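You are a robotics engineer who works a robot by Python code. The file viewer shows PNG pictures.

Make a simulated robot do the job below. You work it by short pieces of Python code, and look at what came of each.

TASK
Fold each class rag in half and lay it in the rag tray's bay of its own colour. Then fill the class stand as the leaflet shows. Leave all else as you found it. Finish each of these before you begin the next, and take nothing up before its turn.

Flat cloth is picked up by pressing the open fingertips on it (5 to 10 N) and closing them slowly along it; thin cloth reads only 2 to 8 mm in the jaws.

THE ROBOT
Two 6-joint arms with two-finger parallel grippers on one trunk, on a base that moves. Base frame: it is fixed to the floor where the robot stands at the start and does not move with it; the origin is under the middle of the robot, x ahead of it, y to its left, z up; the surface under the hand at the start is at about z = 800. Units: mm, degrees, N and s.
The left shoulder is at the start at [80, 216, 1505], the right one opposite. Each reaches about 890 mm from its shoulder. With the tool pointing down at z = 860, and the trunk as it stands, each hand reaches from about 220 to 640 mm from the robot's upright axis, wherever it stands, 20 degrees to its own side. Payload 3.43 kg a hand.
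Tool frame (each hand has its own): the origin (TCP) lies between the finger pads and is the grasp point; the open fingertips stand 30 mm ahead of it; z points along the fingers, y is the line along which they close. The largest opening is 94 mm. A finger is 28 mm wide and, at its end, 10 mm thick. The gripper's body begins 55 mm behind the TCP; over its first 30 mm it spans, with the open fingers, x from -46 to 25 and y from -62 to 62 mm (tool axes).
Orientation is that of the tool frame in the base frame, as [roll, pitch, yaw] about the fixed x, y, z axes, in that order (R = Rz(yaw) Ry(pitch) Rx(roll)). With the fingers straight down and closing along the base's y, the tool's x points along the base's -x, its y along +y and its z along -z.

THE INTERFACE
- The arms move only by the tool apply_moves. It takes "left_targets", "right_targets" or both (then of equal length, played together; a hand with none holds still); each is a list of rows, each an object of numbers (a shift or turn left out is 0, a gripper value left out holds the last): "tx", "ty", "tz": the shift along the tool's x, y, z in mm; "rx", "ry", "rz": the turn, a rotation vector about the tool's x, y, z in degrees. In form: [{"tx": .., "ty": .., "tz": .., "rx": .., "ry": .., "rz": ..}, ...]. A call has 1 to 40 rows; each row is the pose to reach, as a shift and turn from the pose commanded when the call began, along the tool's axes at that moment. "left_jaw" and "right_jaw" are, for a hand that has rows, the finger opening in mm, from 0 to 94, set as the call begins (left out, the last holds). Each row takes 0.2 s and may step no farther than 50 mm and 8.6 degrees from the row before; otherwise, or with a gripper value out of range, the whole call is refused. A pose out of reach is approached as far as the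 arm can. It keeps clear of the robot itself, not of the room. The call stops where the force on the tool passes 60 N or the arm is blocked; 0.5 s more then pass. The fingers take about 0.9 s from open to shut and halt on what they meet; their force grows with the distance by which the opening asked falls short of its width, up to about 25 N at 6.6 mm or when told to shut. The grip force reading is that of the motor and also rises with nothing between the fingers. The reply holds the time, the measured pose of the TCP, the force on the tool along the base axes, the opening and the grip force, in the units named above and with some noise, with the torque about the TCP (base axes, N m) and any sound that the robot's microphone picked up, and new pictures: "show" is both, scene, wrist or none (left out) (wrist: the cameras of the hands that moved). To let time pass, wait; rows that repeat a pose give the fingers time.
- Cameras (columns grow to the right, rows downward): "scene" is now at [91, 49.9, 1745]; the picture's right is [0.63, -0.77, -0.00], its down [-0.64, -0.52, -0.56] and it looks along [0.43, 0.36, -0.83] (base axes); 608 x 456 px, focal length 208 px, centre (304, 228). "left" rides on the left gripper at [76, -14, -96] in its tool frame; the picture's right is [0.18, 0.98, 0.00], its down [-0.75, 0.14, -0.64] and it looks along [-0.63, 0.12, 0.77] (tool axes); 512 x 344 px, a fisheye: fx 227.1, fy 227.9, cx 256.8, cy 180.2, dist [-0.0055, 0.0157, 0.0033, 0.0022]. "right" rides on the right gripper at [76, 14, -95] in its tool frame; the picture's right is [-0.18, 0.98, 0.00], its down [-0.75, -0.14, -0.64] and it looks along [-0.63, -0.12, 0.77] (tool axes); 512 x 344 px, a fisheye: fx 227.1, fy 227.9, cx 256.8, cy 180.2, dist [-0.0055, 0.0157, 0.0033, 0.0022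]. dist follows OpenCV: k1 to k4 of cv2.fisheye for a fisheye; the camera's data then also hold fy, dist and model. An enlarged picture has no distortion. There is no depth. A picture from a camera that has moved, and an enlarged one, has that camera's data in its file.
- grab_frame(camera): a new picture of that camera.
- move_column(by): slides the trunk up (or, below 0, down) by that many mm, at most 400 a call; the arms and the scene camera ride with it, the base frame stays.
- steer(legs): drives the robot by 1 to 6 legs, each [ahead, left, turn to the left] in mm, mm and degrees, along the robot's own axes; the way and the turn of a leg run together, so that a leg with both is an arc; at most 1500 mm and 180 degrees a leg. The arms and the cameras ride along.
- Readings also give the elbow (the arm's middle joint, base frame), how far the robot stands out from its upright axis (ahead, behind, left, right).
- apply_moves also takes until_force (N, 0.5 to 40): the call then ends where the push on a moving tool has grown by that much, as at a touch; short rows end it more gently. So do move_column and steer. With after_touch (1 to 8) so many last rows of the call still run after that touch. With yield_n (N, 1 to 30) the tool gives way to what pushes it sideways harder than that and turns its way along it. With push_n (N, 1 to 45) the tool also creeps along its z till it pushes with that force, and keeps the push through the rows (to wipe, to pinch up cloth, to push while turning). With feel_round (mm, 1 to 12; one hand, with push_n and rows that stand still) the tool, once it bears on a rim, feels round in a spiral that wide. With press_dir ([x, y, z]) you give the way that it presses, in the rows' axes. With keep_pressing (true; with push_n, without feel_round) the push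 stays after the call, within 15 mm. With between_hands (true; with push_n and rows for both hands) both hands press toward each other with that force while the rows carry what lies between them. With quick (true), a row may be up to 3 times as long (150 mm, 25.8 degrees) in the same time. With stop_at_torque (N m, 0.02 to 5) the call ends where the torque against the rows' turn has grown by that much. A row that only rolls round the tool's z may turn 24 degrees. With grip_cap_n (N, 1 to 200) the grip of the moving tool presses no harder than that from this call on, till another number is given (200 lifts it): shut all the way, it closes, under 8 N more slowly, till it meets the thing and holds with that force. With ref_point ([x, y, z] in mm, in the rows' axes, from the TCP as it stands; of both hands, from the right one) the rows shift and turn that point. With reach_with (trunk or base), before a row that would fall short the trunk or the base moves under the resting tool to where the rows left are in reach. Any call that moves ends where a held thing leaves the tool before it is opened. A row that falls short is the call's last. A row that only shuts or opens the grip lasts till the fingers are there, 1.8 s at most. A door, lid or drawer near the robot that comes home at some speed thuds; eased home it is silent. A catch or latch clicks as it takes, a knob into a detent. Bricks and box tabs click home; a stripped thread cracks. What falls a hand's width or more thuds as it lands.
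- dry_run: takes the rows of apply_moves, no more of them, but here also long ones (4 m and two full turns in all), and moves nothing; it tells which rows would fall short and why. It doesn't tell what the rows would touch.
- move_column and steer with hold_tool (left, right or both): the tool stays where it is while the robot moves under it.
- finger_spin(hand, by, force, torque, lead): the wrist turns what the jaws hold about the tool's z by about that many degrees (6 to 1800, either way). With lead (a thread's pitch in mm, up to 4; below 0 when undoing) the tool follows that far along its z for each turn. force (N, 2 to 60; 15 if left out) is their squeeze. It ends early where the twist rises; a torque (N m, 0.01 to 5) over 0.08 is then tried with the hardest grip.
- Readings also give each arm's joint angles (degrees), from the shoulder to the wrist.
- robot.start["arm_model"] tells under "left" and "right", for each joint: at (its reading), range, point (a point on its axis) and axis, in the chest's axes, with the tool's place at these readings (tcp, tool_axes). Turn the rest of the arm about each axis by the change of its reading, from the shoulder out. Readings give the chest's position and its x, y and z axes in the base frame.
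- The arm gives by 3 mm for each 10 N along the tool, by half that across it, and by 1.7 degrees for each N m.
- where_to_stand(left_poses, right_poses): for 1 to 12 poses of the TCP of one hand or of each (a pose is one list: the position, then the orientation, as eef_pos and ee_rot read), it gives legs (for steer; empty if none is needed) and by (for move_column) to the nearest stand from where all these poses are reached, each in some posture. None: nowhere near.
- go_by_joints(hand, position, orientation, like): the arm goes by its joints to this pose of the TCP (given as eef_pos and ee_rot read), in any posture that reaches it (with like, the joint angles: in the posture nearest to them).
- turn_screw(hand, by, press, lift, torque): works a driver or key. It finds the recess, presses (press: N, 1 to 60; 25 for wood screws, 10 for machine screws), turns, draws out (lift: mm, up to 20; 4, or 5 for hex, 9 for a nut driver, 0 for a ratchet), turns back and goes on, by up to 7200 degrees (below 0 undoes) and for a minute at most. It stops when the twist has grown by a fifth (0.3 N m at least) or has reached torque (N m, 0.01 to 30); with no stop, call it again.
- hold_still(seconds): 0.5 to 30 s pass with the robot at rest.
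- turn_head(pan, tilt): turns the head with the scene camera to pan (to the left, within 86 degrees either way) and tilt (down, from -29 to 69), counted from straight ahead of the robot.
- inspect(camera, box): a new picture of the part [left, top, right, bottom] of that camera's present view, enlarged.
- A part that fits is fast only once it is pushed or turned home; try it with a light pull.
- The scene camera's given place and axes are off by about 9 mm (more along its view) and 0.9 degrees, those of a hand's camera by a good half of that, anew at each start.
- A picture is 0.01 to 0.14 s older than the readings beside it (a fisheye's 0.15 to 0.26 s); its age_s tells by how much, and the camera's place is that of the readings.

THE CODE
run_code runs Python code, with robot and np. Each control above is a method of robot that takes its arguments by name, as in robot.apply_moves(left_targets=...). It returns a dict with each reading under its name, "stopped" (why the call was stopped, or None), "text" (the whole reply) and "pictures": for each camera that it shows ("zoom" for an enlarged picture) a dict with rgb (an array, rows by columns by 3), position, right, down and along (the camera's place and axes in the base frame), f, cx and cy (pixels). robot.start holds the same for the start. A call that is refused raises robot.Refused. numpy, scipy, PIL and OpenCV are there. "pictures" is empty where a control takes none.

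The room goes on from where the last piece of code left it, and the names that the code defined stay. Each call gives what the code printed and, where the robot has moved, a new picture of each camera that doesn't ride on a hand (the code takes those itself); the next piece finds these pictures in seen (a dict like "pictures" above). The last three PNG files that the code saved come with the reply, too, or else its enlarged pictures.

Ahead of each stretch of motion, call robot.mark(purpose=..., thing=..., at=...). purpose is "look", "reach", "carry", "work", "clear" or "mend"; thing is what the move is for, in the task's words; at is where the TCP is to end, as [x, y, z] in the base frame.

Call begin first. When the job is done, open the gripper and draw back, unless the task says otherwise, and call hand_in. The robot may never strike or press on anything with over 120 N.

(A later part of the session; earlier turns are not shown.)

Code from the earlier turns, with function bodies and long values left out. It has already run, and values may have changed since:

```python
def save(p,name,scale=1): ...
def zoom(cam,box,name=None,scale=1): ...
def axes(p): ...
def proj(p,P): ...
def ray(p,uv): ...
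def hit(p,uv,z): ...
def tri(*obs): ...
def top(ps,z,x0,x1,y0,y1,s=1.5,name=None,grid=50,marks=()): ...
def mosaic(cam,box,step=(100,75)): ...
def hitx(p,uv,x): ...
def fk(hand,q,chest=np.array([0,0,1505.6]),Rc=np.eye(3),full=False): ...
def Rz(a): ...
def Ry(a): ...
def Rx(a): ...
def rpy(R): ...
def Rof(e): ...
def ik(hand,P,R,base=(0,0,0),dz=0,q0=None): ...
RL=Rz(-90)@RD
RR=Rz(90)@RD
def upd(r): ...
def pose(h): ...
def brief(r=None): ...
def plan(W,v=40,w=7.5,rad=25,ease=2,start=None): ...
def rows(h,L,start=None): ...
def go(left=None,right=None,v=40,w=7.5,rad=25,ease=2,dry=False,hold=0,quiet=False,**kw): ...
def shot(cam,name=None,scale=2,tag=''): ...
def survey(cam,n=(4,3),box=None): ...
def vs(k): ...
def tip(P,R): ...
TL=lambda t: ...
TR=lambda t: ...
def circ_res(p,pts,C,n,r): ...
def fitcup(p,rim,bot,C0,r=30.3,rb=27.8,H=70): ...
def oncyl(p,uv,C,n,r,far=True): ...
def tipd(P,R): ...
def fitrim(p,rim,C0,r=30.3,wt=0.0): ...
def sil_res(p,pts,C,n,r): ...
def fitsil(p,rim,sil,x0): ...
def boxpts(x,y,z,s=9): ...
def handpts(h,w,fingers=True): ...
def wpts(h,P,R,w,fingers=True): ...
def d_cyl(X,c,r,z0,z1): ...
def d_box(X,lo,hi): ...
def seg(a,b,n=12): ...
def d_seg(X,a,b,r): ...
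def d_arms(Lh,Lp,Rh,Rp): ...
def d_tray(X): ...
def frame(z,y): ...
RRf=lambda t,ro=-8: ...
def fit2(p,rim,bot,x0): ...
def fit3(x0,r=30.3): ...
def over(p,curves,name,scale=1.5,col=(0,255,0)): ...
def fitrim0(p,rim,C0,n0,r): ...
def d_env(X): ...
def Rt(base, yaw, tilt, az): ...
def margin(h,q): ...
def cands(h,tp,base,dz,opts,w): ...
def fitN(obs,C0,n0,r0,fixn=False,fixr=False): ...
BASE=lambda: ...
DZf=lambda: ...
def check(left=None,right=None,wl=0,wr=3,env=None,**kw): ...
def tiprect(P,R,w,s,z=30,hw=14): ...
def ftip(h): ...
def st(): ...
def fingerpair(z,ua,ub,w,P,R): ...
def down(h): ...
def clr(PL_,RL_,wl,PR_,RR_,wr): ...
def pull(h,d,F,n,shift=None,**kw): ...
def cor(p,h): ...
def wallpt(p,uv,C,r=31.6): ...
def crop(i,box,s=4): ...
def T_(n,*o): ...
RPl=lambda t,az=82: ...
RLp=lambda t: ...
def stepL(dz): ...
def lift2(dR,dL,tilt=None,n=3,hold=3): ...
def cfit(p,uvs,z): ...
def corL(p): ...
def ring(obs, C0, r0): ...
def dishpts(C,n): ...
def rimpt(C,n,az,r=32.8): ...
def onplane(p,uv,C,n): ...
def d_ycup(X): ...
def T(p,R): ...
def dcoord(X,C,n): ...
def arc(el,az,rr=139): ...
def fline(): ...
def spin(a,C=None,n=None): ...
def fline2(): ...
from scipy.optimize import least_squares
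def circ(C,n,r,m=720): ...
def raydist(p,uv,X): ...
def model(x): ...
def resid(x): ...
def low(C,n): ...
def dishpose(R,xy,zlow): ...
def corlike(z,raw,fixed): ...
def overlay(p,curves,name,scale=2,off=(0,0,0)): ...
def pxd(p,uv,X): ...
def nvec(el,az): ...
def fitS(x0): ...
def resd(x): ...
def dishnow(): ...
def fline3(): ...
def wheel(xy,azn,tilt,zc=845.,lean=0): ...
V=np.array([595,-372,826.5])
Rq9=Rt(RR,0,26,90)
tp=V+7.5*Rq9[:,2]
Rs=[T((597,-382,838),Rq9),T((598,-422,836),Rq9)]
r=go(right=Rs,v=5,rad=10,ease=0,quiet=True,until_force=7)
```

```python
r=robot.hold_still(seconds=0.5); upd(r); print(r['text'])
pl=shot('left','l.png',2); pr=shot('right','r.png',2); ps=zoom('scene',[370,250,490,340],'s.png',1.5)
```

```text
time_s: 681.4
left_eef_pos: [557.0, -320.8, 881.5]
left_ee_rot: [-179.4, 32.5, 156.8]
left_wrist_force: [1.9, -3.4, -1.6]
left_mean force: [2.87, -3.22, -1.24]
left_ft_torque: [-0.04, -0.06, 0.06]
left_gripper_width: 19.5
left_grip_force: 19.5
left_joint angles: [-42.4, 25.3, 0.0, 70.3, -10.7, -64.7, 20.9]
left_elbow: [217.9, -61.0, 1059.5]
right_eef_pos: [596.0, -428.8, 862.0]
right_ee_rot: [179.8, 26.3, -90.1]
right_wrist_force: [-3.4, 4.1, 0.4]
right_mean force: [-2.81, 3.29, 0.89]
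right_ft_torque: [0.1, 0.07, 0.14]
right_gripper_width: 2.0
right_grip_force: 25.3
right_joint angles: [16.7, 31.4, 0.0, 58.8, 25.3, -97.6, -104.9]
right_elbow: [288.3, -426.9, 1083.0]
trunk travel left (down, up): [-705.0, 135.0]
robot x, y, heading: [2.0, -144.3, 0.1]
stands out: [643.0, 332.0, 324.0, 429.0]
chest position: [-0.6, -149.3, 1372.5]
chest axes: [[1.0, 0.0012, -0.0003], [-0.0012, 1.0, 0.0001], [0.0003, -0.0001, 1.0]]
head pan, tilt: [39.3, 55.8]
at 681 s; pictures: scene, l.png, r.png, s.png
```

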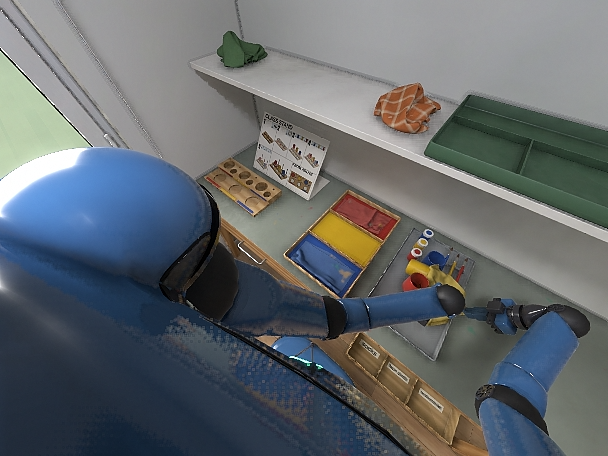

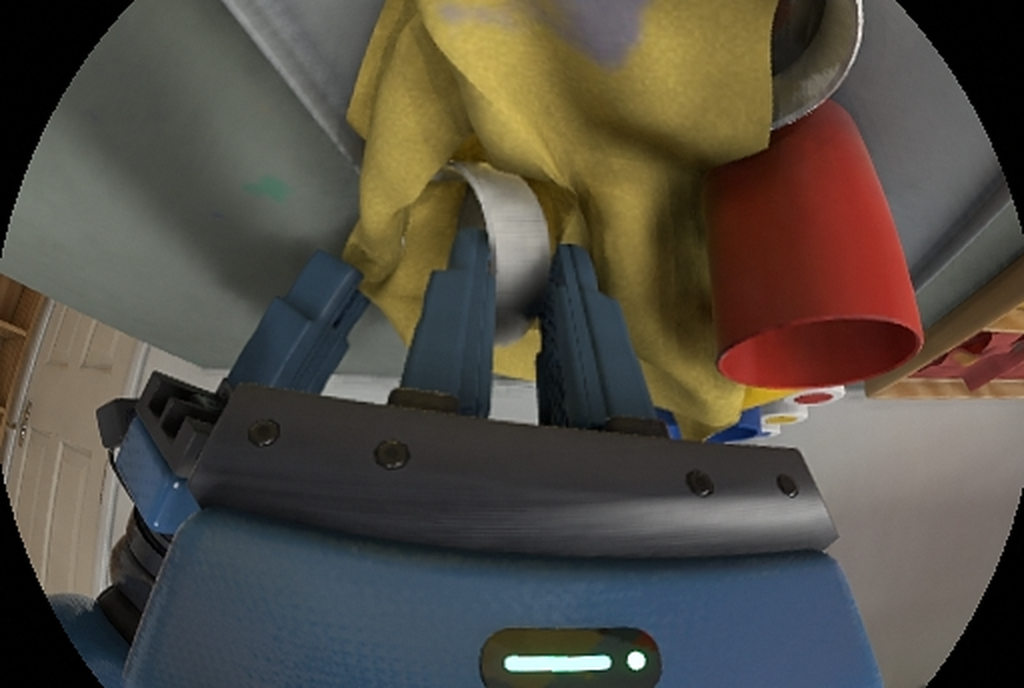

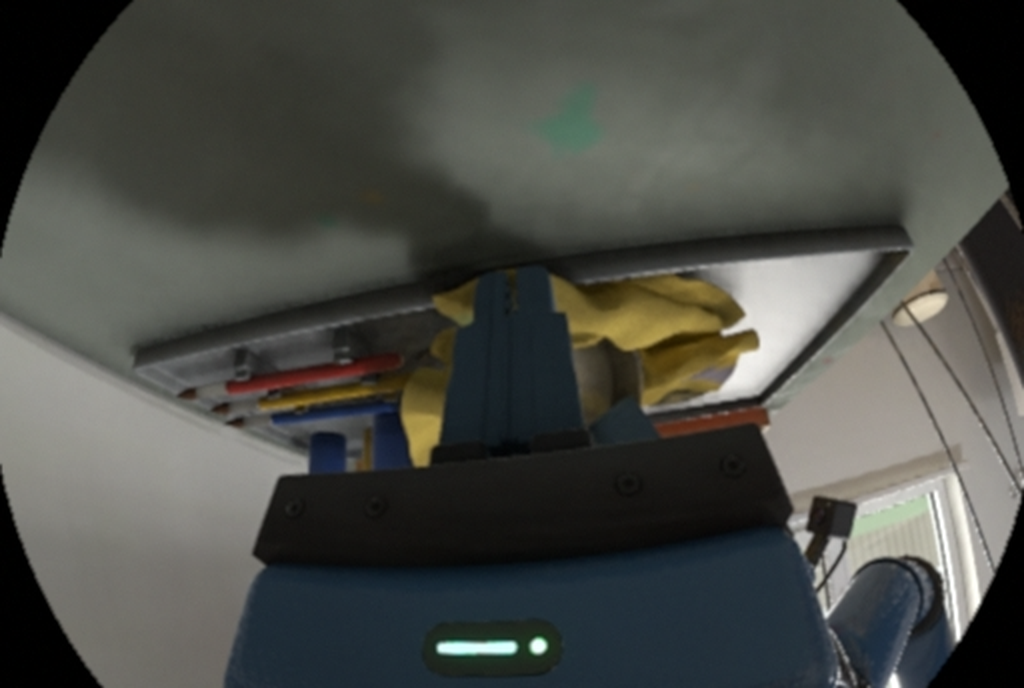

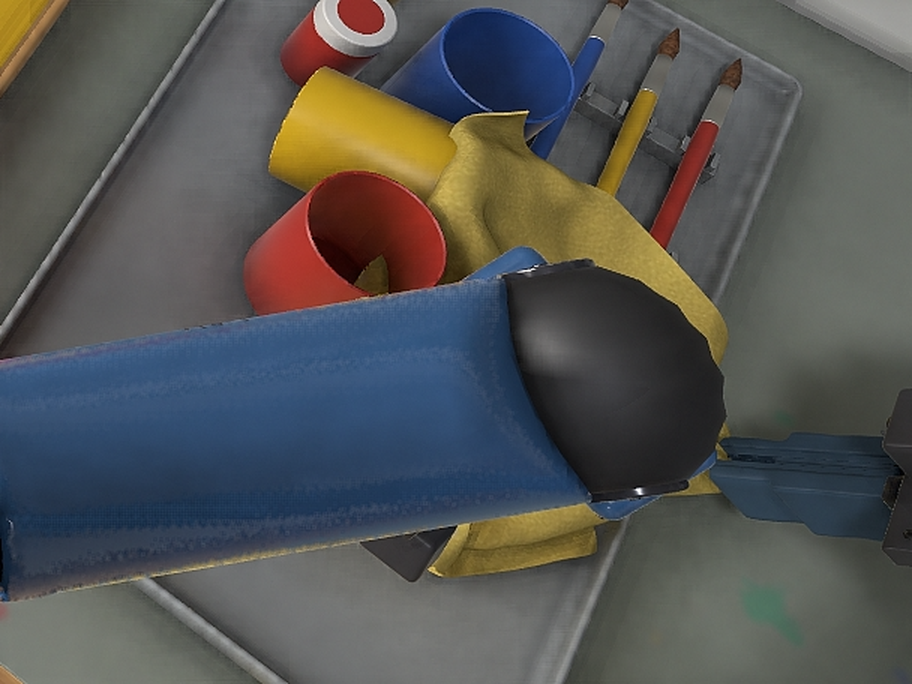

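```python
zl=zoom('left',[170,50,320,200],'zl.png',1.6); zr=zoom('right',[200,120,390,240],'zr.png',1.8)
```

```text
at 681 s; pictures: zl.png, zr.png
```

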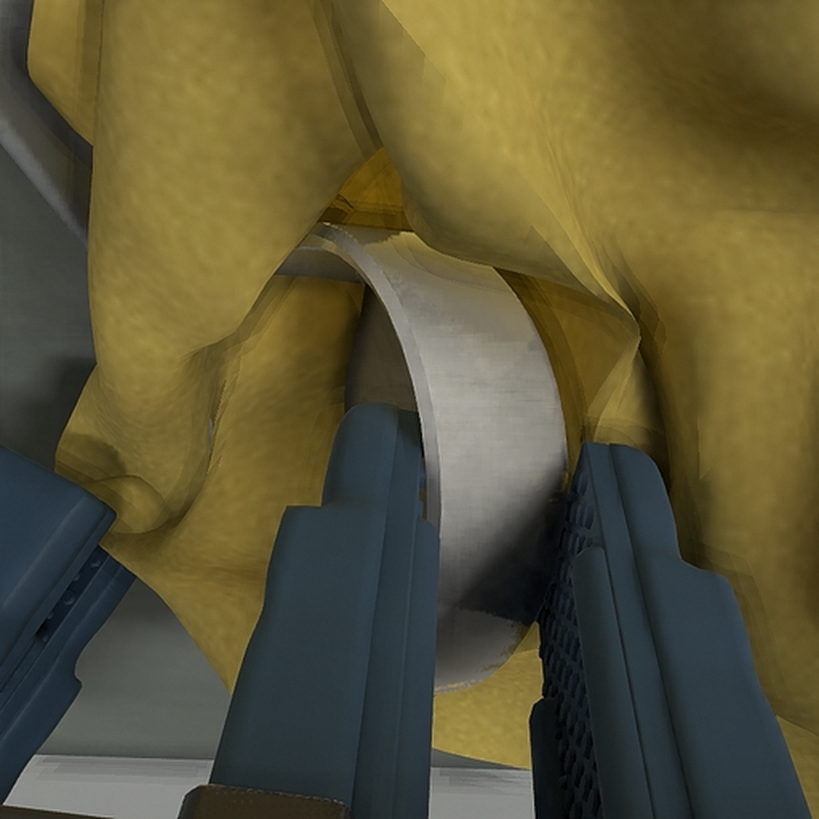

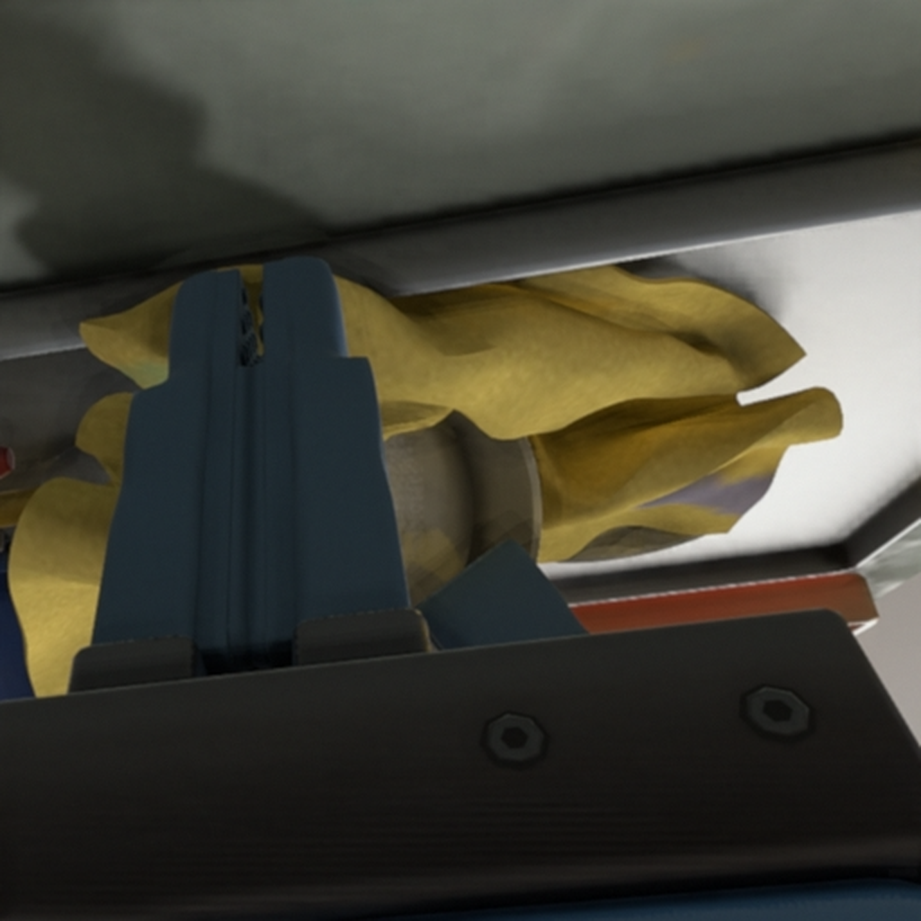

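```python
zlc=cor(zl,'left'); zrc=cor(zr,'right')
ul=np.array([(305,226),(330,224),(362,244),(392,287),(417,347),(434,420),(440,480),(440,515)])/1.6
ur=np.array([(528,436),(538,480),(542,520),(539,558)])/1.8
def fitpx(obs,C0,el0,az0,r=34.):
    def f(x):
        X=circ(x[:3],nvec(x[3],x[4]),r,120)
        return np.r_[np.concatenate([pxd(p,u,X) for p,u in obs]),0.02*(x[:3]-C0),0.02*(x[3]-el0),0.02*(x[4]-az0)]
    s=least_squares(f,np.r_[C0,el0,az0],diff_step=1e-4); return s.x,np.abs(s.fun).max()
for el0 in (10,30,50):
    x,e=fitpx([(zlc,ul),(zrc,ur)],np.array([572,-345,842.]),el0,246); print(x.round(1),e.round(1),low(x[:3],nvec(*x[3:])).round(1))
x,e=fitpx([(zlc,np.vstack([ul,[[212/1.6,430/1.6]]])),(zrc,ur)],np.array([572,-345,842.]),30,246); print('with spot',x.round(1),e.round(1),low(x[:3],nvec(*x[3:])).round(1))
C3,n3=x[:3],nvec(*x[3:])
overlay(zlc,[(circ(C3,n3,34,60),'red'),(circ(C3-20*n3,n3,34,60),'blue')],'a.png',1.6)
overlay(zrc,[(circ(C3,n3,34,60),'red'),(circ(C3-20*n3,n3,34,60),'blue')],'b.png',1.6)
```

```text
[ 571.5 -353.3  849.2   24.1  225.3] 2.0 [ 574.2 -349.8  810. ]
[ 571.5 -353.4  849.2   24.1  225.2] 2.0 [ 574.2 -349.8  810. ]
[ 579.2 -340.1  834.8   24.7  273.2] 10.7 [ 578.4 -336.1  795.6]
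with spot [ 570.7 -354.1  849.8   23.8  222.7] 1.6 [ 573.6 -350.6  810.7]
at 681 s; pictures: a.png, b.png
```

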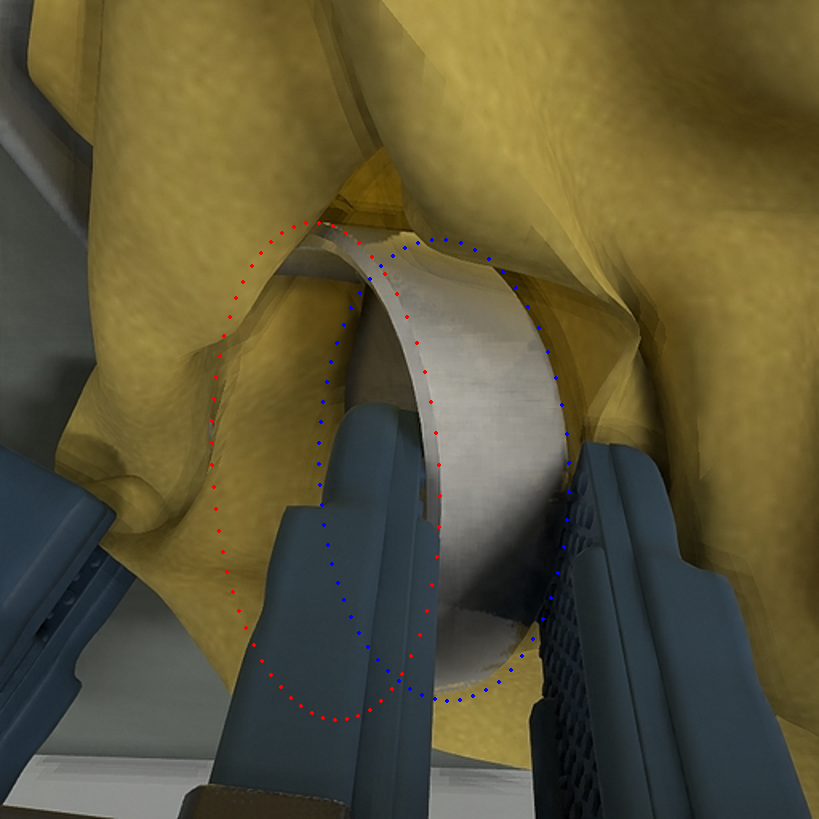

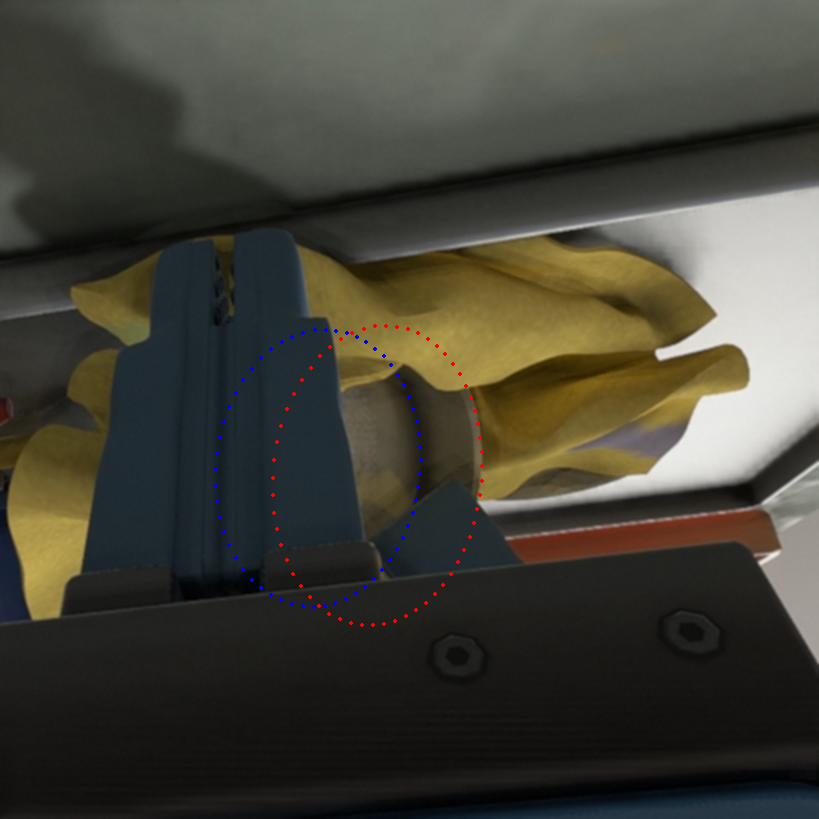

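```python
for uv in [(365,283),(345,400),(350,340)]:
    X=onplane(zlc,np.array(uv)/1.6,C3-17.6*n3,n3); print('floor',uv,X.round(0),dcoord(X,C3,n3))
for uv in [(455,412),(440,428),(390,436)]:
    X=onplane(zrc,np.array(uv)/1.8,C3-17.6*n3,n3); print('floorR',uv,X.round(0),dcoord(X,C3,n3))
def epi(pa,uva,d0=60,d1=260): 
    d=ray(pa,uva); return np.array([pa['position']+d*t for t in np.arange(d0,d1,4.)])
cur=[(epi(zrc,np.array(u)/1.8),c) for u,c in [((510,438),'red'),((445,408),'lime'),((805,355),'blue'),((840,415),'cyan'),((740,400),'magenta'),((82,327),'white')]]
plc=cor(pl,'left')
overlay(zlc,cur,'a.png',1.6)
overlay(plc,cur,'b.png',2)
print(ftip('right'),ftip('left'))
```

```text
floor (365, 283) [ 572. -351.  813.] [-32.    0.9 -17.6]
floor (345, 400) [ 585. -358.  825.] [-19.4 -12.8 -17.6]
floor (350, 340) [ 579. -356.  818.] [-26.8  -7.1 -17.6]
floorR (455, 412) [ 561. -338.  815.] [-29.9  18.8 -17.6]
floorR (440, 428) [ 565. -339.  820.] [-25.3  14.8 -17.6]
floorR (390, 436) [ 577. -349.  824.] [-20.3  -0.3 -17.6]
[ 595.9 -415.5  835.1] [ 571.7 -327.4  856.2]
at 681 s; pictures: a.png, b.png
```

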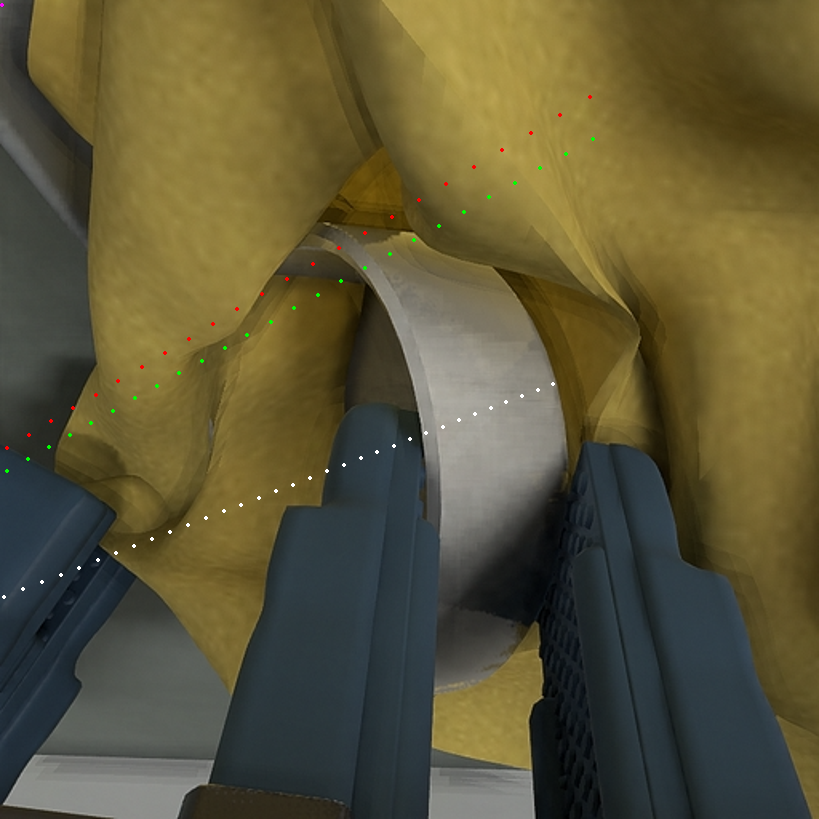

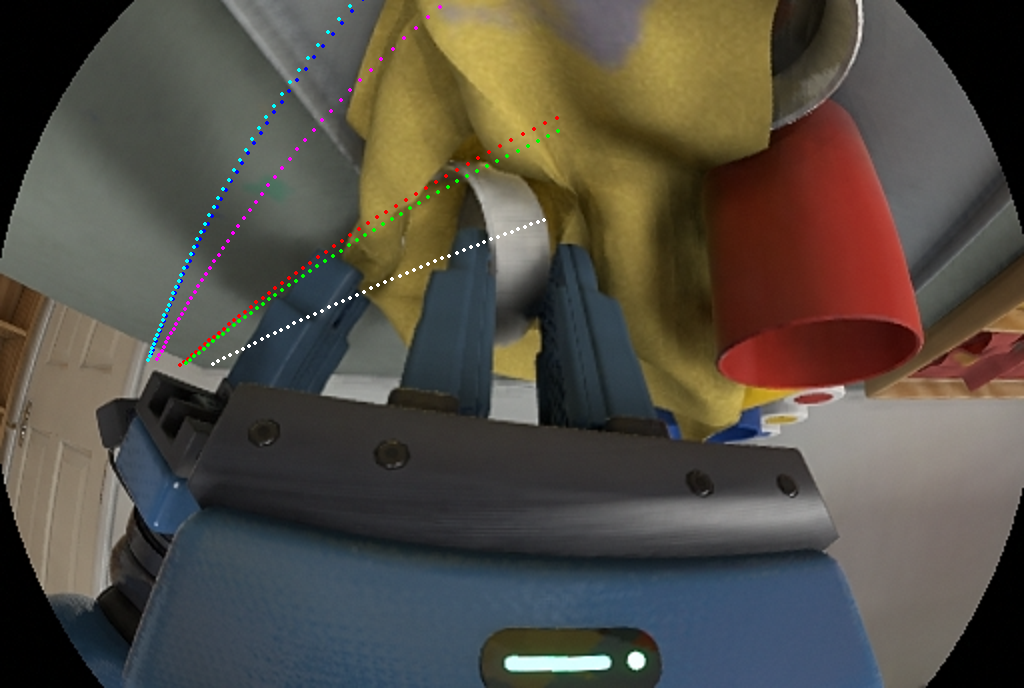

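```python
PLn,RLn=pose('left')
for p_,R_ in [((570,-410,833),Rq9),((550,-410,833),Rq9),((535,-412,833),Rq9),((520,-412,833),Rq9),((535,-412,833),Rt(RR,-20,30,70)),((520,-412,833),Rt(RR,-20,35,70))]:
    print(p_,clr(PLn,RLn,20,*T(p_,R_),2))
print(pl['position'],pr['position'])
top([plc],815,460,680,-430,-200,3,'t.png',20)
```

```text
(570, -410, 833) {'ik': (0, 0), 'elbow': (70, 67), 'env': (30, 88), 'arms': 41, 'zmin': (849, 827)}
(550, -410, 833) {'ik': (0, 0), 'elbow': (70, 73), 'env': (30, 104), 'arms': 33, 'zmin': (849, 827)}
(535, -412, 833) {'ik': (0, 0), 'elbow': (70, 76), 'env': (30, 118), 'arms': 34, 'zmin': (849, 827)}
(520, -412, 833) {'ik': (0, 0), 'elbow': (70, 80), 'env': (30, 132), 'arms': 34, 'zmin': (849, 827)}
(535, -412, 833) {'ik': (0, 0), 'elbow': (70, 84), 'env': (30, 118), 'arms': 36, 'zmin': (849, 826)}
(520, -412, 833) {'ik': (0, 0), 'elbow': (70, 85), 'env': (30, 131), 'arms': 50, 'zmin': (849, 825)}
[ 444.1 -286.9  924.4] [ 581.3 -538.7  914. ]
at 681 s; pictures: t.png
```

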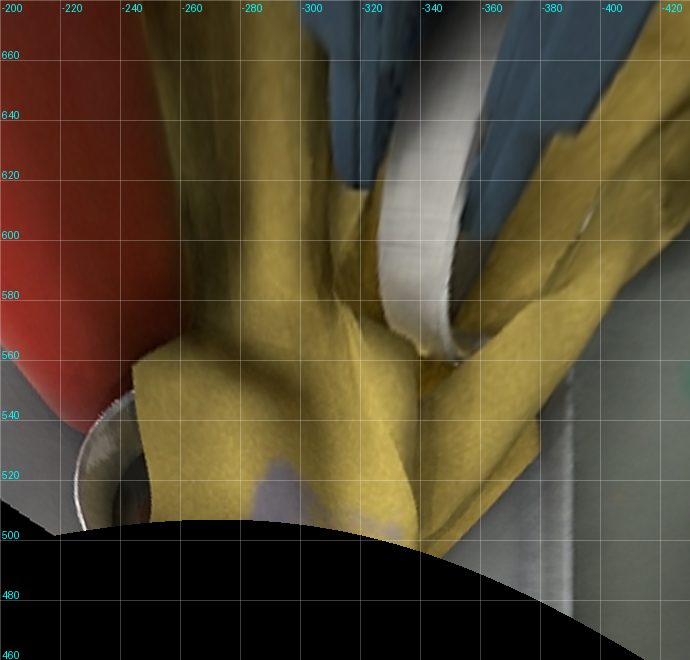

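```python
robot.mark(purpose='mend',thing='yellow rag',at=[565,-422,860])
r=go(right=[T((567,-409,833),Rq9)],v=12,hold=2); print(r['stopped'],r['left_gripper_width'],r['right_gripper_width'],r['left_mean force'],r['right_mean force'])
zl=zoom('left',[140,40,320,220],'zl.png',1.6); zr=zoom('right',[160,120,350,240],'zr.png',1.6)
```

```text
t 682.9 stopped: None chest [  -0.6 -149.4 1372.5]
  left [ 556.6 -321.1  882.5] [-179.9   32.1  156.6] F [ 1.3  0.2 -1.8] w 17.3 g 19.6 q [-42.  26.  70. -11. -65.  21.]
  right [ 569.1 -422.8  860.8] [-179.8   25.8  -90. ] F [-0.8 -0.5  1.3] w 2.0 g 25.2 q [  17.   26.   68.   25. -100. -104.]
  > right joints allow a turn about the tool's z of: [270.0, -60.0]
None 17.3 2.0 [0.47, 0.32, -1.95] [-0.38, -0.24, 1.5]
at 683 s; pictures: scene, zl.png, zr.png
```

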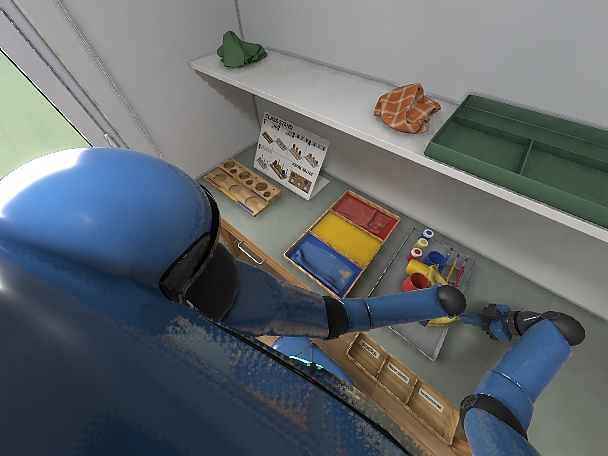

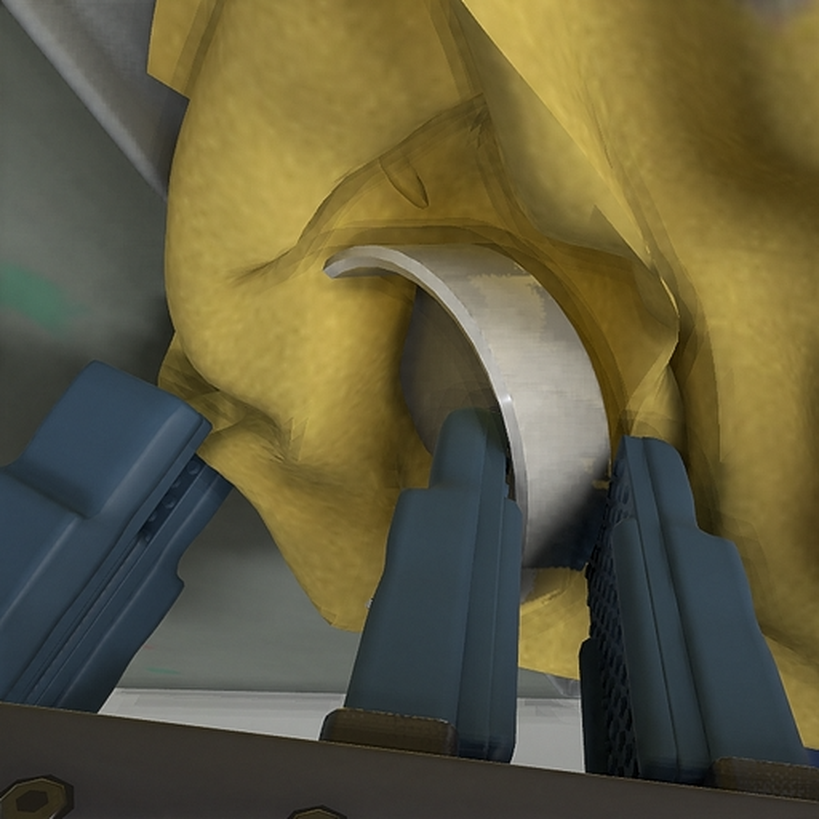

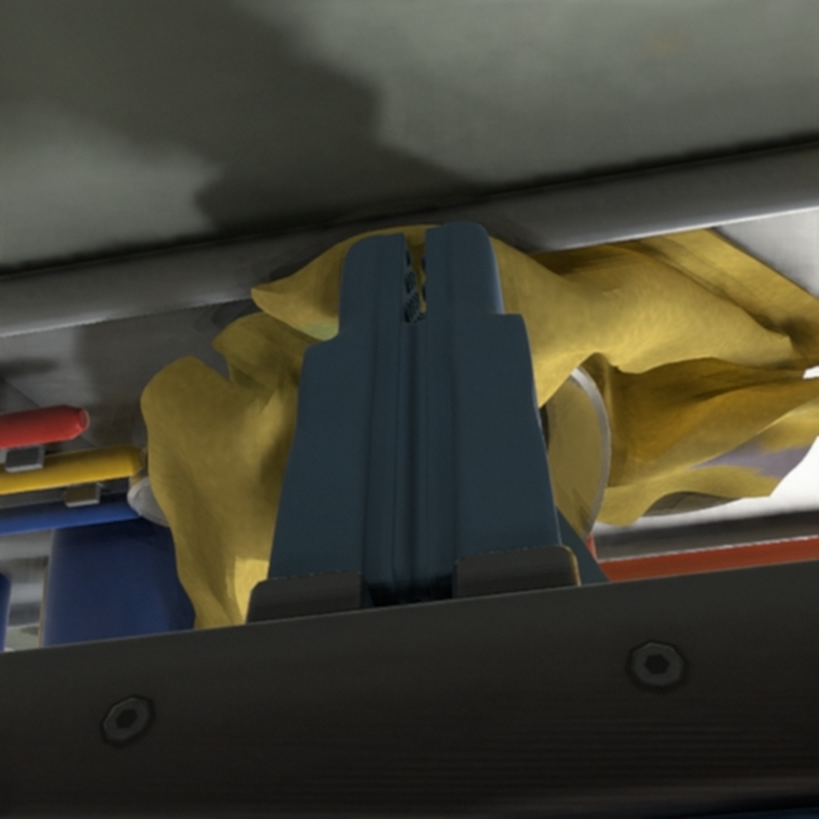

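```python
zlc=cor(zl,'left'); zrc=cor(zr,'right')
ul=np.array([(324,266),(345,249),(375,245),(420,262),(465,305),(495,355),(515,405),(527,480),(527,550)])/1.6
ur=np.array([(582,368),(600,392),(610,440),(607,490),(596,530)])/1.6
x,e=fitpx([(zlc,ul),(zrc,ur)],C3,24,223); C3,n3=x[:3],nvec(*x[3:]); print(x.round(1),e.round(1),low(C3,n3).round(1))
overlay(zlc,[(circ(C3,n3,34,60),'red'),(circ(C3-20*n3,n3,34,60),'blue')],'a.png',1.6)
overlay(zrc,[(circ(C3,n3,34,60),'red'),(circ(C3-20*n3,n3,34,60),'blue')],'b.png',1.6)
for uv in [(416,285),(402,360),(410,420),(430,455)]:
    X=onplane(zlc,np.array(uv)/1.6,C3-17.6*n3,n3); print('floor',uv,X.round(0),dcoord(X,C3,n3))
P,R=pose('left'); print('dish in tool',(R.T@(C3-P)).round(1),(R.T@n3).round(2))
for s in(-1,1): print('finger tip',s,dcoord(P+30*R[:,2]+s*8.6*R[:,1],C3,n3))
```

```text
[ 562.2 -353.3  851.6   35.   217.6] 1.0 [ 559.4 -354.8  812.3]
floor (416, 285) [ 558. -352.  817.] [-30.    3.2 -17.6]
floor (402, 360) [ 569. -359.  824.] [-21.5  -8.8 -17.6]
floor (410, 420) [ 577. -359.  832.] [-11.4 -13.5 -17.6]
floor (430, 455) [ 579. -355.  839.] [ -3.3 -11.7 -17.6]
dish in tool [  1.2 -27.3  35.7] [ 0.  -0.7 -0.7]
finger tip -1 [13.3 10.8 -9.4]
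finger tip 1 [ 21.9  19.1 -21.8]
at 683 s; pictures: a.png, b.png
```

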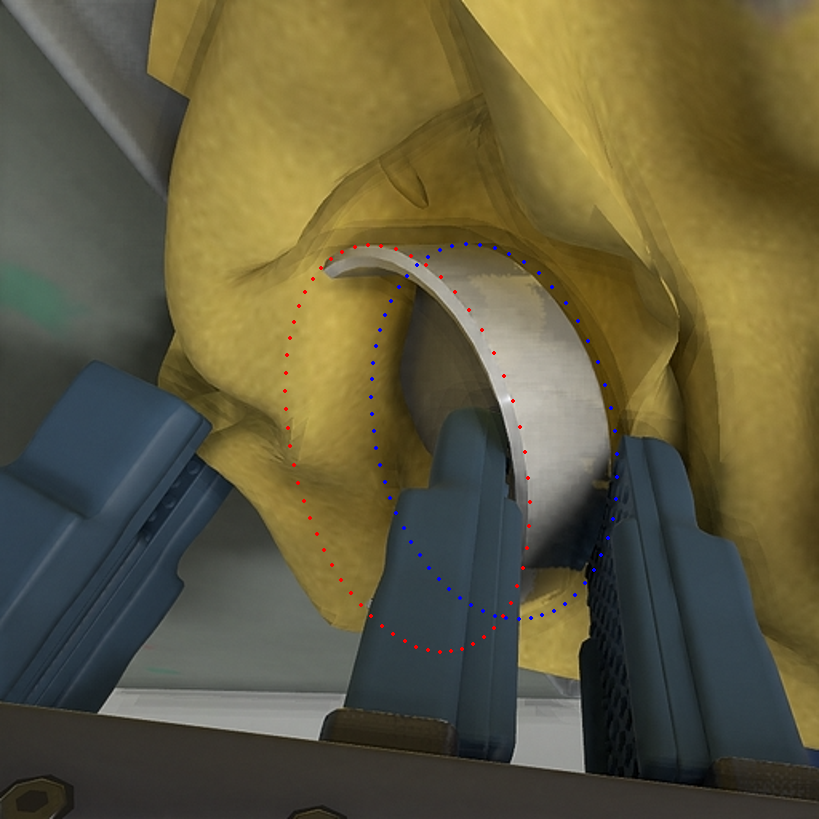

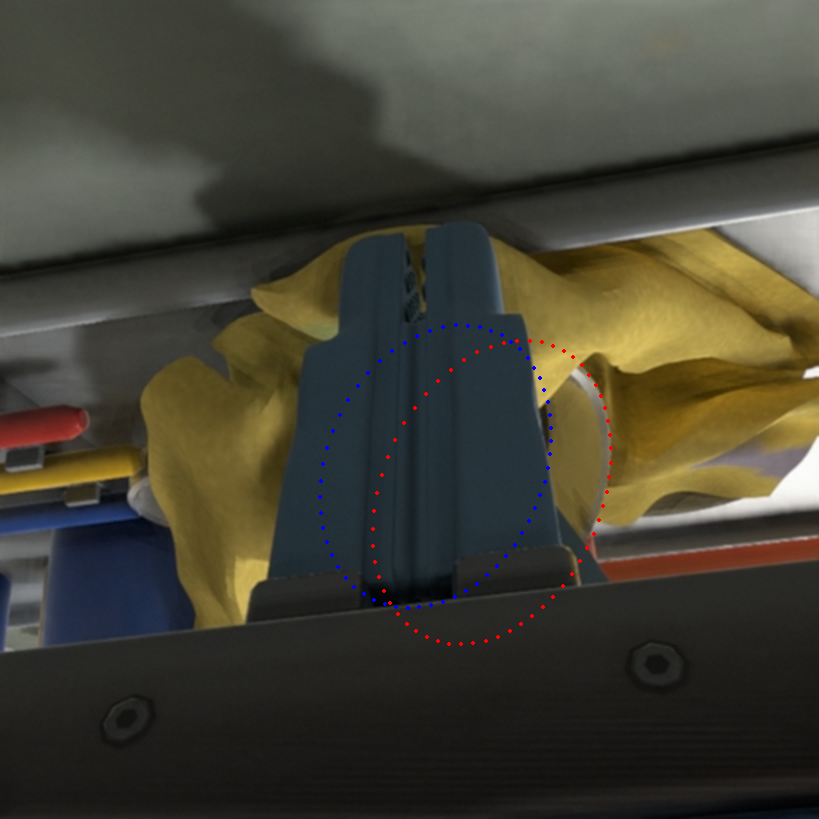

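```python
r=robot.hold_still(seconds=1.0); upd(r); print(r['left_gripper_width'],r['left_mean force'],r['right_mean force'])
P,R=pose('left'); cT=R.T@(C3-P); nT=R.T@n3
def dishnow():
    P,R=pose('left'); return P+R@cT,R@nT
def dpose(R,xy,zlow):
    n=R@nT; C=np.array([xy[0],xy[1],850.]); C[2]+=zlow-low(C,n)[2]; return (C-R@cT,R)
def elaz(n): return np.degrees([np.arcsin(n[2]),np.arctan2(n[1],n[0])%(2*np.pi)]).round(0)
for yaw,tl,az in [(15,50,15),(25,50,20),(30,50,15),(40,50,15),(30,45,20),(45,50,20)]:
    R_=Rt(RL,yaw,tl,az); W_=dpose(R_,(562,-350),816)
    print((yaw,tl,az),elaz(R_@nT),W_[0].round(0))
    for p_,Rr in [((567,-409,833),Rq9),((535,-405,820),Rt(RR,0,45,90)),((535,-405,820),Rt(RR,20,50,110)),((535,-405,820),Rt(RR,30,55,120))]:
        print('   ',p_,clr(*W_,18,*T(p_,Rr),2))
```

```text
17.1 [0.59, 0.86, -2.11] [-0.93, -0.47, 1.56]
(15, 50, 15) [ -6. 193.] [ 553. -354.  894.]
    (567, -409, 833) {'ik': (0, 0), 'elbow': (42, 68), 'env': (79, 89), 'arms': -27, 'zmin': (860, 827)}
    (535, -405, 820) {'ik': (0, 0), 'elbow': (42, 58), 'env': (79, 116), 'arms': 8, 'zmin': (860, 810)}
    (535, -405, 820) {'ik': (0, 3), 'elbow': (42, 12), 'env': (79, 114), 'arms': 36, 'zmin': (860, 809)}
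    (535, -405, 820) {'ik': (0, 32), 'elbow': (42, 12), 'env': (79, 103), 'arms': 39, 'zmin': (860, 806)}
(25, 50, 20) [ -6. 202.] [ 552. -352.  894.]
    (567, -409, 833) {'ik': (0, 0), 'elbow': (35, 68), 'env': (73, 89), 'arms': -36, 'zmin': (859, 827)}
    (535, -405, 820) {'ik': (0, 0), 'elbow': (35, 58), 'env': (73, 116), 'arms': 0, 'zmin': (859, 810)}
    (535, -405, 820) {'ik': (0, 3), 'elbow': (35, 12), 'env': (73, 114), 'arms': 31, 'zmin': (859, 809)}
    (535, -405, 820) {'ik': (0, 32), 'elbow': (35, 12), 'env': (73, 103), 'arms': 29, 'zmin': (859, 806)}
(30, 50, 15) [ -5. 204.] [ 551. -347.  893.]
    (567, -409, 833) {'ik': (0, 0), 'elbow': (46, 68), 'env': (68, 89), 'arms': -21, 'zmin': (857, 827)}
    (535, -405, 820) {'ik': (0, 0), 'elbow': (46, 58), 'env': (68, 116), 'arms': 14, 'zmin': (857, 810)}
    (535, -405, 820) {'ik': (0, 3), 'elbow': (46, 12), 'env': (68, 114), 'arms': 40, 'zmin': (857, 809)}
    (535, -405, 820) {'ik': (0, 32), 'elbow': (46, 12), 'env': (68, 103), 'arms': 43, 'zmin': (857, 806)}
(40, 50, 15) [ -3. 211.] [ 549. -343.  892.]
    (567, -409, 833) {'ik': (0, 0), 'elbow': (48, 68), 'env': (62, 89), 'arms': -18, 'zmin': (855, 827)}
    (535, -405, 820) {'ik': (0, 0), 'elbow': (48, 58), 'env': (62, 116), 'arms': 17, 'zmin': (855, 810)}
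    (535, -405, 820) {'ik': (0, 3), 'elbow': (48, 12), 'env': (62, 114), 'arms': 46, 'zmin': (855, 809)}
    (535, -405, 820) {'ik': (0, 32), 'elbow': (48, 12), 'env': (62, 103), 'arms': 46, 'zmin': (855, 806)}
(30, 45, 20) [ -1. 205.] [ 555. -349.  894.]
    (567, -409, 833) {'ik': (0, 0), 'elbow': (39, 68), 'env': (69, 89), 'arms': -30, 'zmin': (858, 827)}
    (535, -405, 820) {'ik': (0, 0), 'elbow': (39, 58), 'env': (69, 116), 'arms': 13, 'zmin': (858, 810)}
    (535, -405, 820) {'ik': (0, 3), 'elbow': (39, 12), 'env': (69, 114), 'arms': 27, 'zmin': (858, 809)}
    (535, -405, 820) {'ik': (0, 32), 'elbow': (39, 12), 'env': (69, 103), 'arms': 24, 'zmin': (858, 806)}
(45, 50, 20) [ -3. 216.] [ 548. -344.  892.]
    (567, -409, 833) {'ik': (0, 0), 'elbow': (41, 68), 'env': (61, 89), 'arms': -29, 'zmin': (855, 827)}
    (535, -405, 820) {'ik': (0, 0), 'elbow': (41, 58), 'env': (61, 116), 'arms': 5, 'zmin': (855, 810)}
    (535, -405, 820) {'ik': (0, 3), 'elbow': (41, 12), 'env': (61, 114), 'arms': 39, 'zmin': (855, 809)}
    (535, -405, 820) {'ik': (0, 32), 'elbow': (41, 12), 'env': (61, 103), 'arms': 37, 'zmin': (855, 806)}
at 684 s; pictures: scene
```

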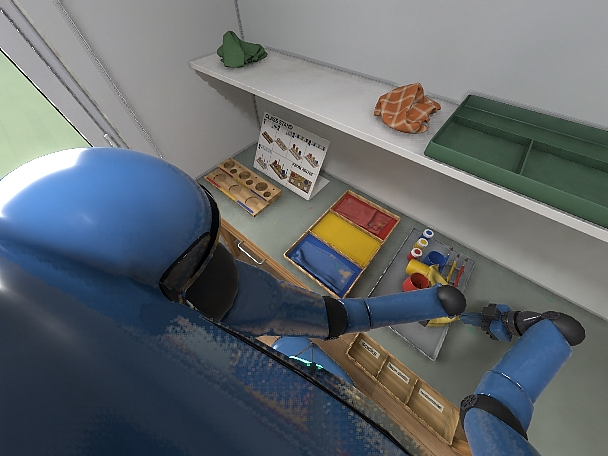

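```python
zl=zoom('left',[160,70,290,200],'zl.png',1.8); zr=zoom('right',[175,130,265,220],'zr.png',1.6); ps=zoom('scene',[415,280,475,340],'s.png',1.8)
print(zl['rgb'].shape,zr['rgb'].shape,ps['rgb'].shape)
```

```text
(512, 512, 3) (512, 512, 3) (456, 608, 3)
at 684 s; pictures: zl.png, zr.png, s.png
```

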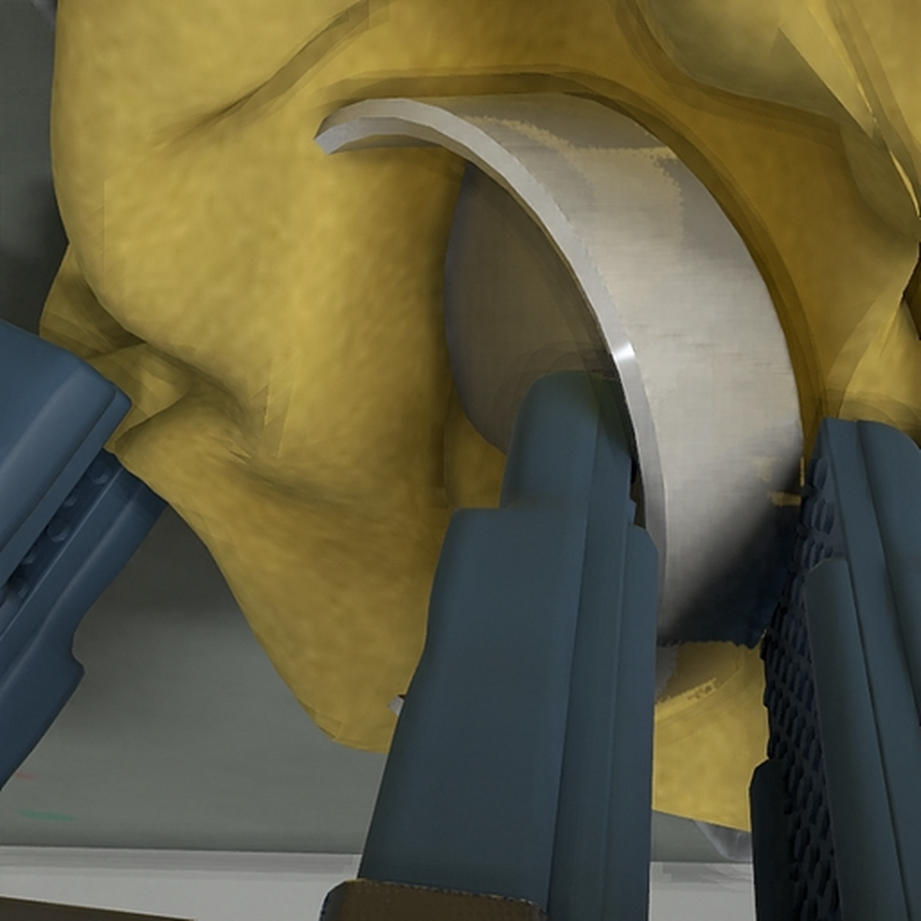

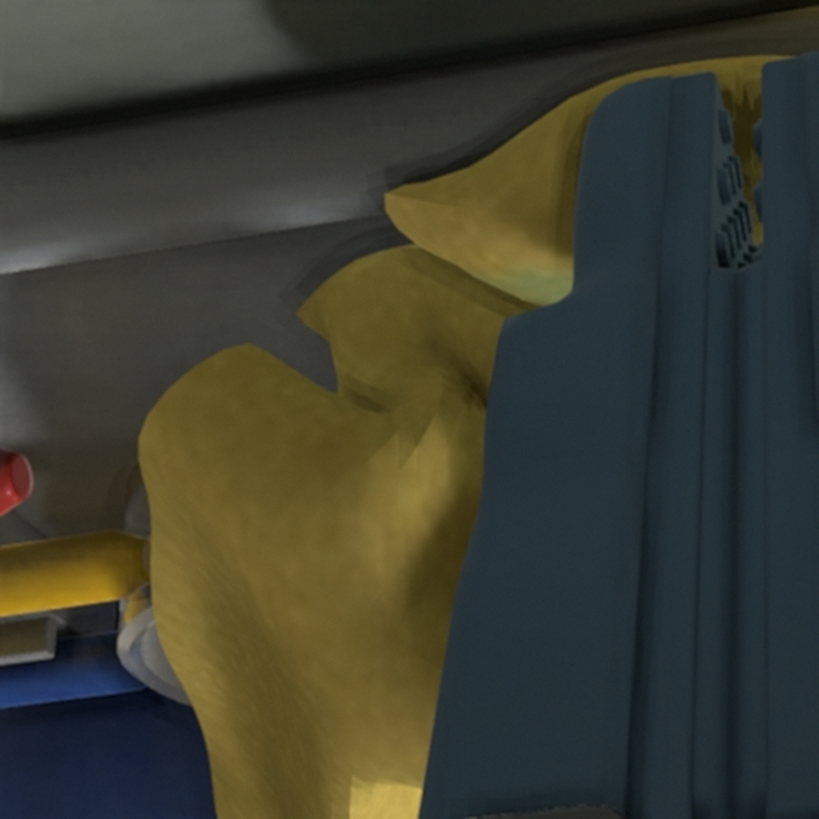

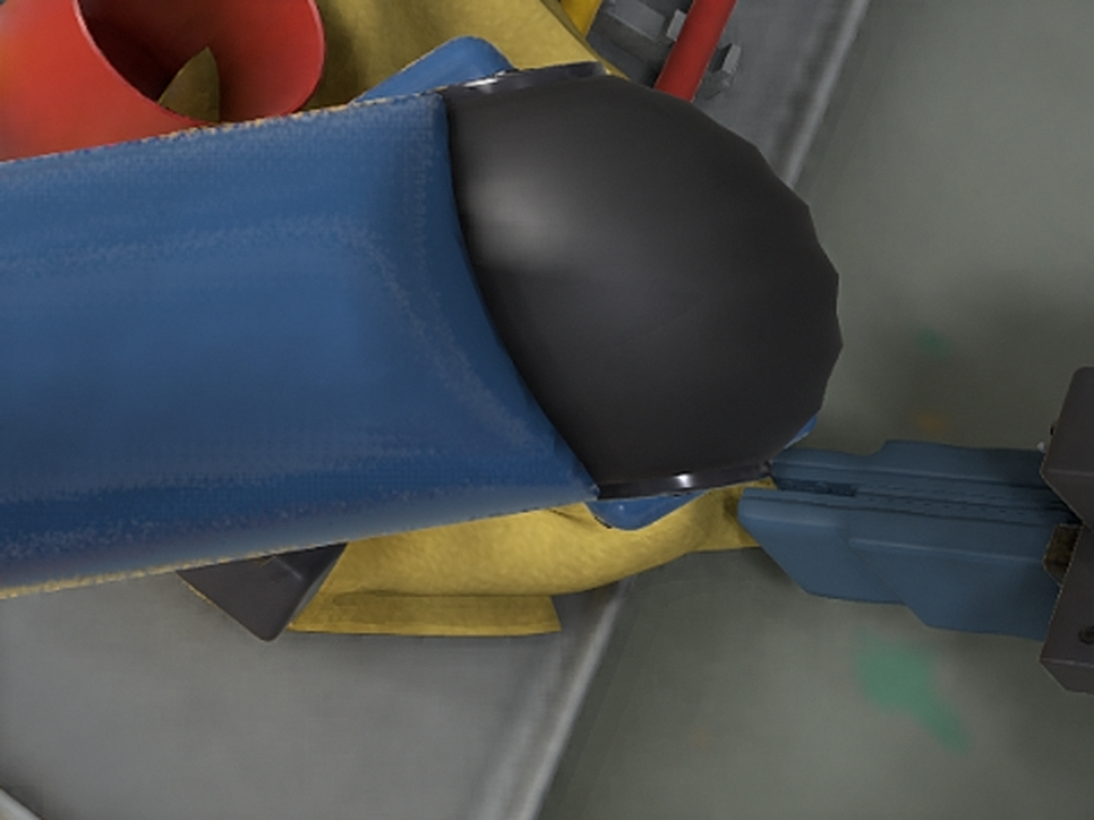

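```python
zlc=cor(zl,'left'); zrc=cor(zr,'right')
for a,b in [((335,742),(385,195)),((335,742),(530,305)),((335,742),(298,315)),((750,830),(250,345)),((750,830),(140,440)),((750,830),(298,315))]:
    X,e=tri((zlc,np.array(a)/1.8),(zrc,np.array(b)/1.6)); print(a,b,X.round(0),np.round(e,1),dcoord(X,C3,n3))
for uv in [(325,152),(395,705)]:
    X=onplane(zlc,np.array(uv)/1.8,C3,n3); print('rim',uv,X.round(0),dcoord(X,C3,n3))
for uv in [(470,165),(447,270),(462,410),(500,450)]:
    X=onplane(zlc,np.array(uv)/1.8,C3-17.6*n3,n3); print('floor',uv,X.round(0),dcoord(X,C3,n3))
for uv in [(385,195),(298,315),(250,345),(140,440),(530,305)]:
    print(uv,[hit(zrc,np.array(uv)/1.6,z).round(0) for z in(810,825,840)])
print([hit(ps,np.array(u)/1.8,810).round(0) for u in [(558,630),(292,630),(630,575),(540,815)]])
```

```text
(335, 742) (385, 195) [ 610. -402.  843.] [20.7 20.7] [ -2.6 -67.9 -11.8]
(335, 742) (530, 305) [ 600. -394.  848.] [18.9 18.9] [  0.1 -55.   -5.8]
(335, 742) (298, 315) [ 616. -401.  846.] [14.8 14.8] [  3.1 -70.1 -14.4]
(750, 830) (250, 345) [ 643. -350.  835.] [29.6 29.6] [ 24.5 -46.3 -63.2]
(750, 830) (140, 440) [ 655. -349.  837.] [23.1 23.1] [ 32.1 -52.8 -70.5]
(750, 830) (298, 315) [ 637. -350.  835.] [31.7 31.7] [ 21.8 -43.3 -59.8]
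rim (325, 152) [ 546. -362.  825.] [-32.1   3.   -0. ]
rim (395, 705) [ 587. -367.  867.] [ 19.3 -25.7   0. ]
floor (470, 165) [ 558. -354.  817.] [-30.5   2.1 -17.6]
floor (447, 270) [ 568. -360.  822.] [-23.9  -8.4 -17.6]
floor (462, 410) [ 579. -360.  833.] [-10.2 -15.6 -17.6]
floor (500, 450) [ 579. -355.  839.] [ -3.6 -11.7 -17.6]
(385, 195) [array([ 608., -385.,  810.]), array([ 600., -407.,  825.]), array([ 592., -429.,  840.])]
(298, 315) [array([ 625., -365.,  810.]), array([ 614., -390.,  825.]), array([ 604., -415.,  840.])]
(250, 345) [array([ 632., -360.,  810.]), array([ 621., -386.,  825.]), array([ 609., -412.,  840.])]
(140, 440) [array([ 653., -342.,  810.]), array([ 639., -371.,  825.]), array([ 625., -399.,  840.])]
(530, 305) [array([ 600., -360.,  810.]), array([ 594., -386.,  825.]), array([ 587., -412.,  840.])]
[array([ 507., -406.,  810.]), array([ 464., -352.,  810.]), array([ 532., -416.,  810.]), array([ 461., -416.,  810.])]
at 684 s; pictures: none, as the robot has not moved
```

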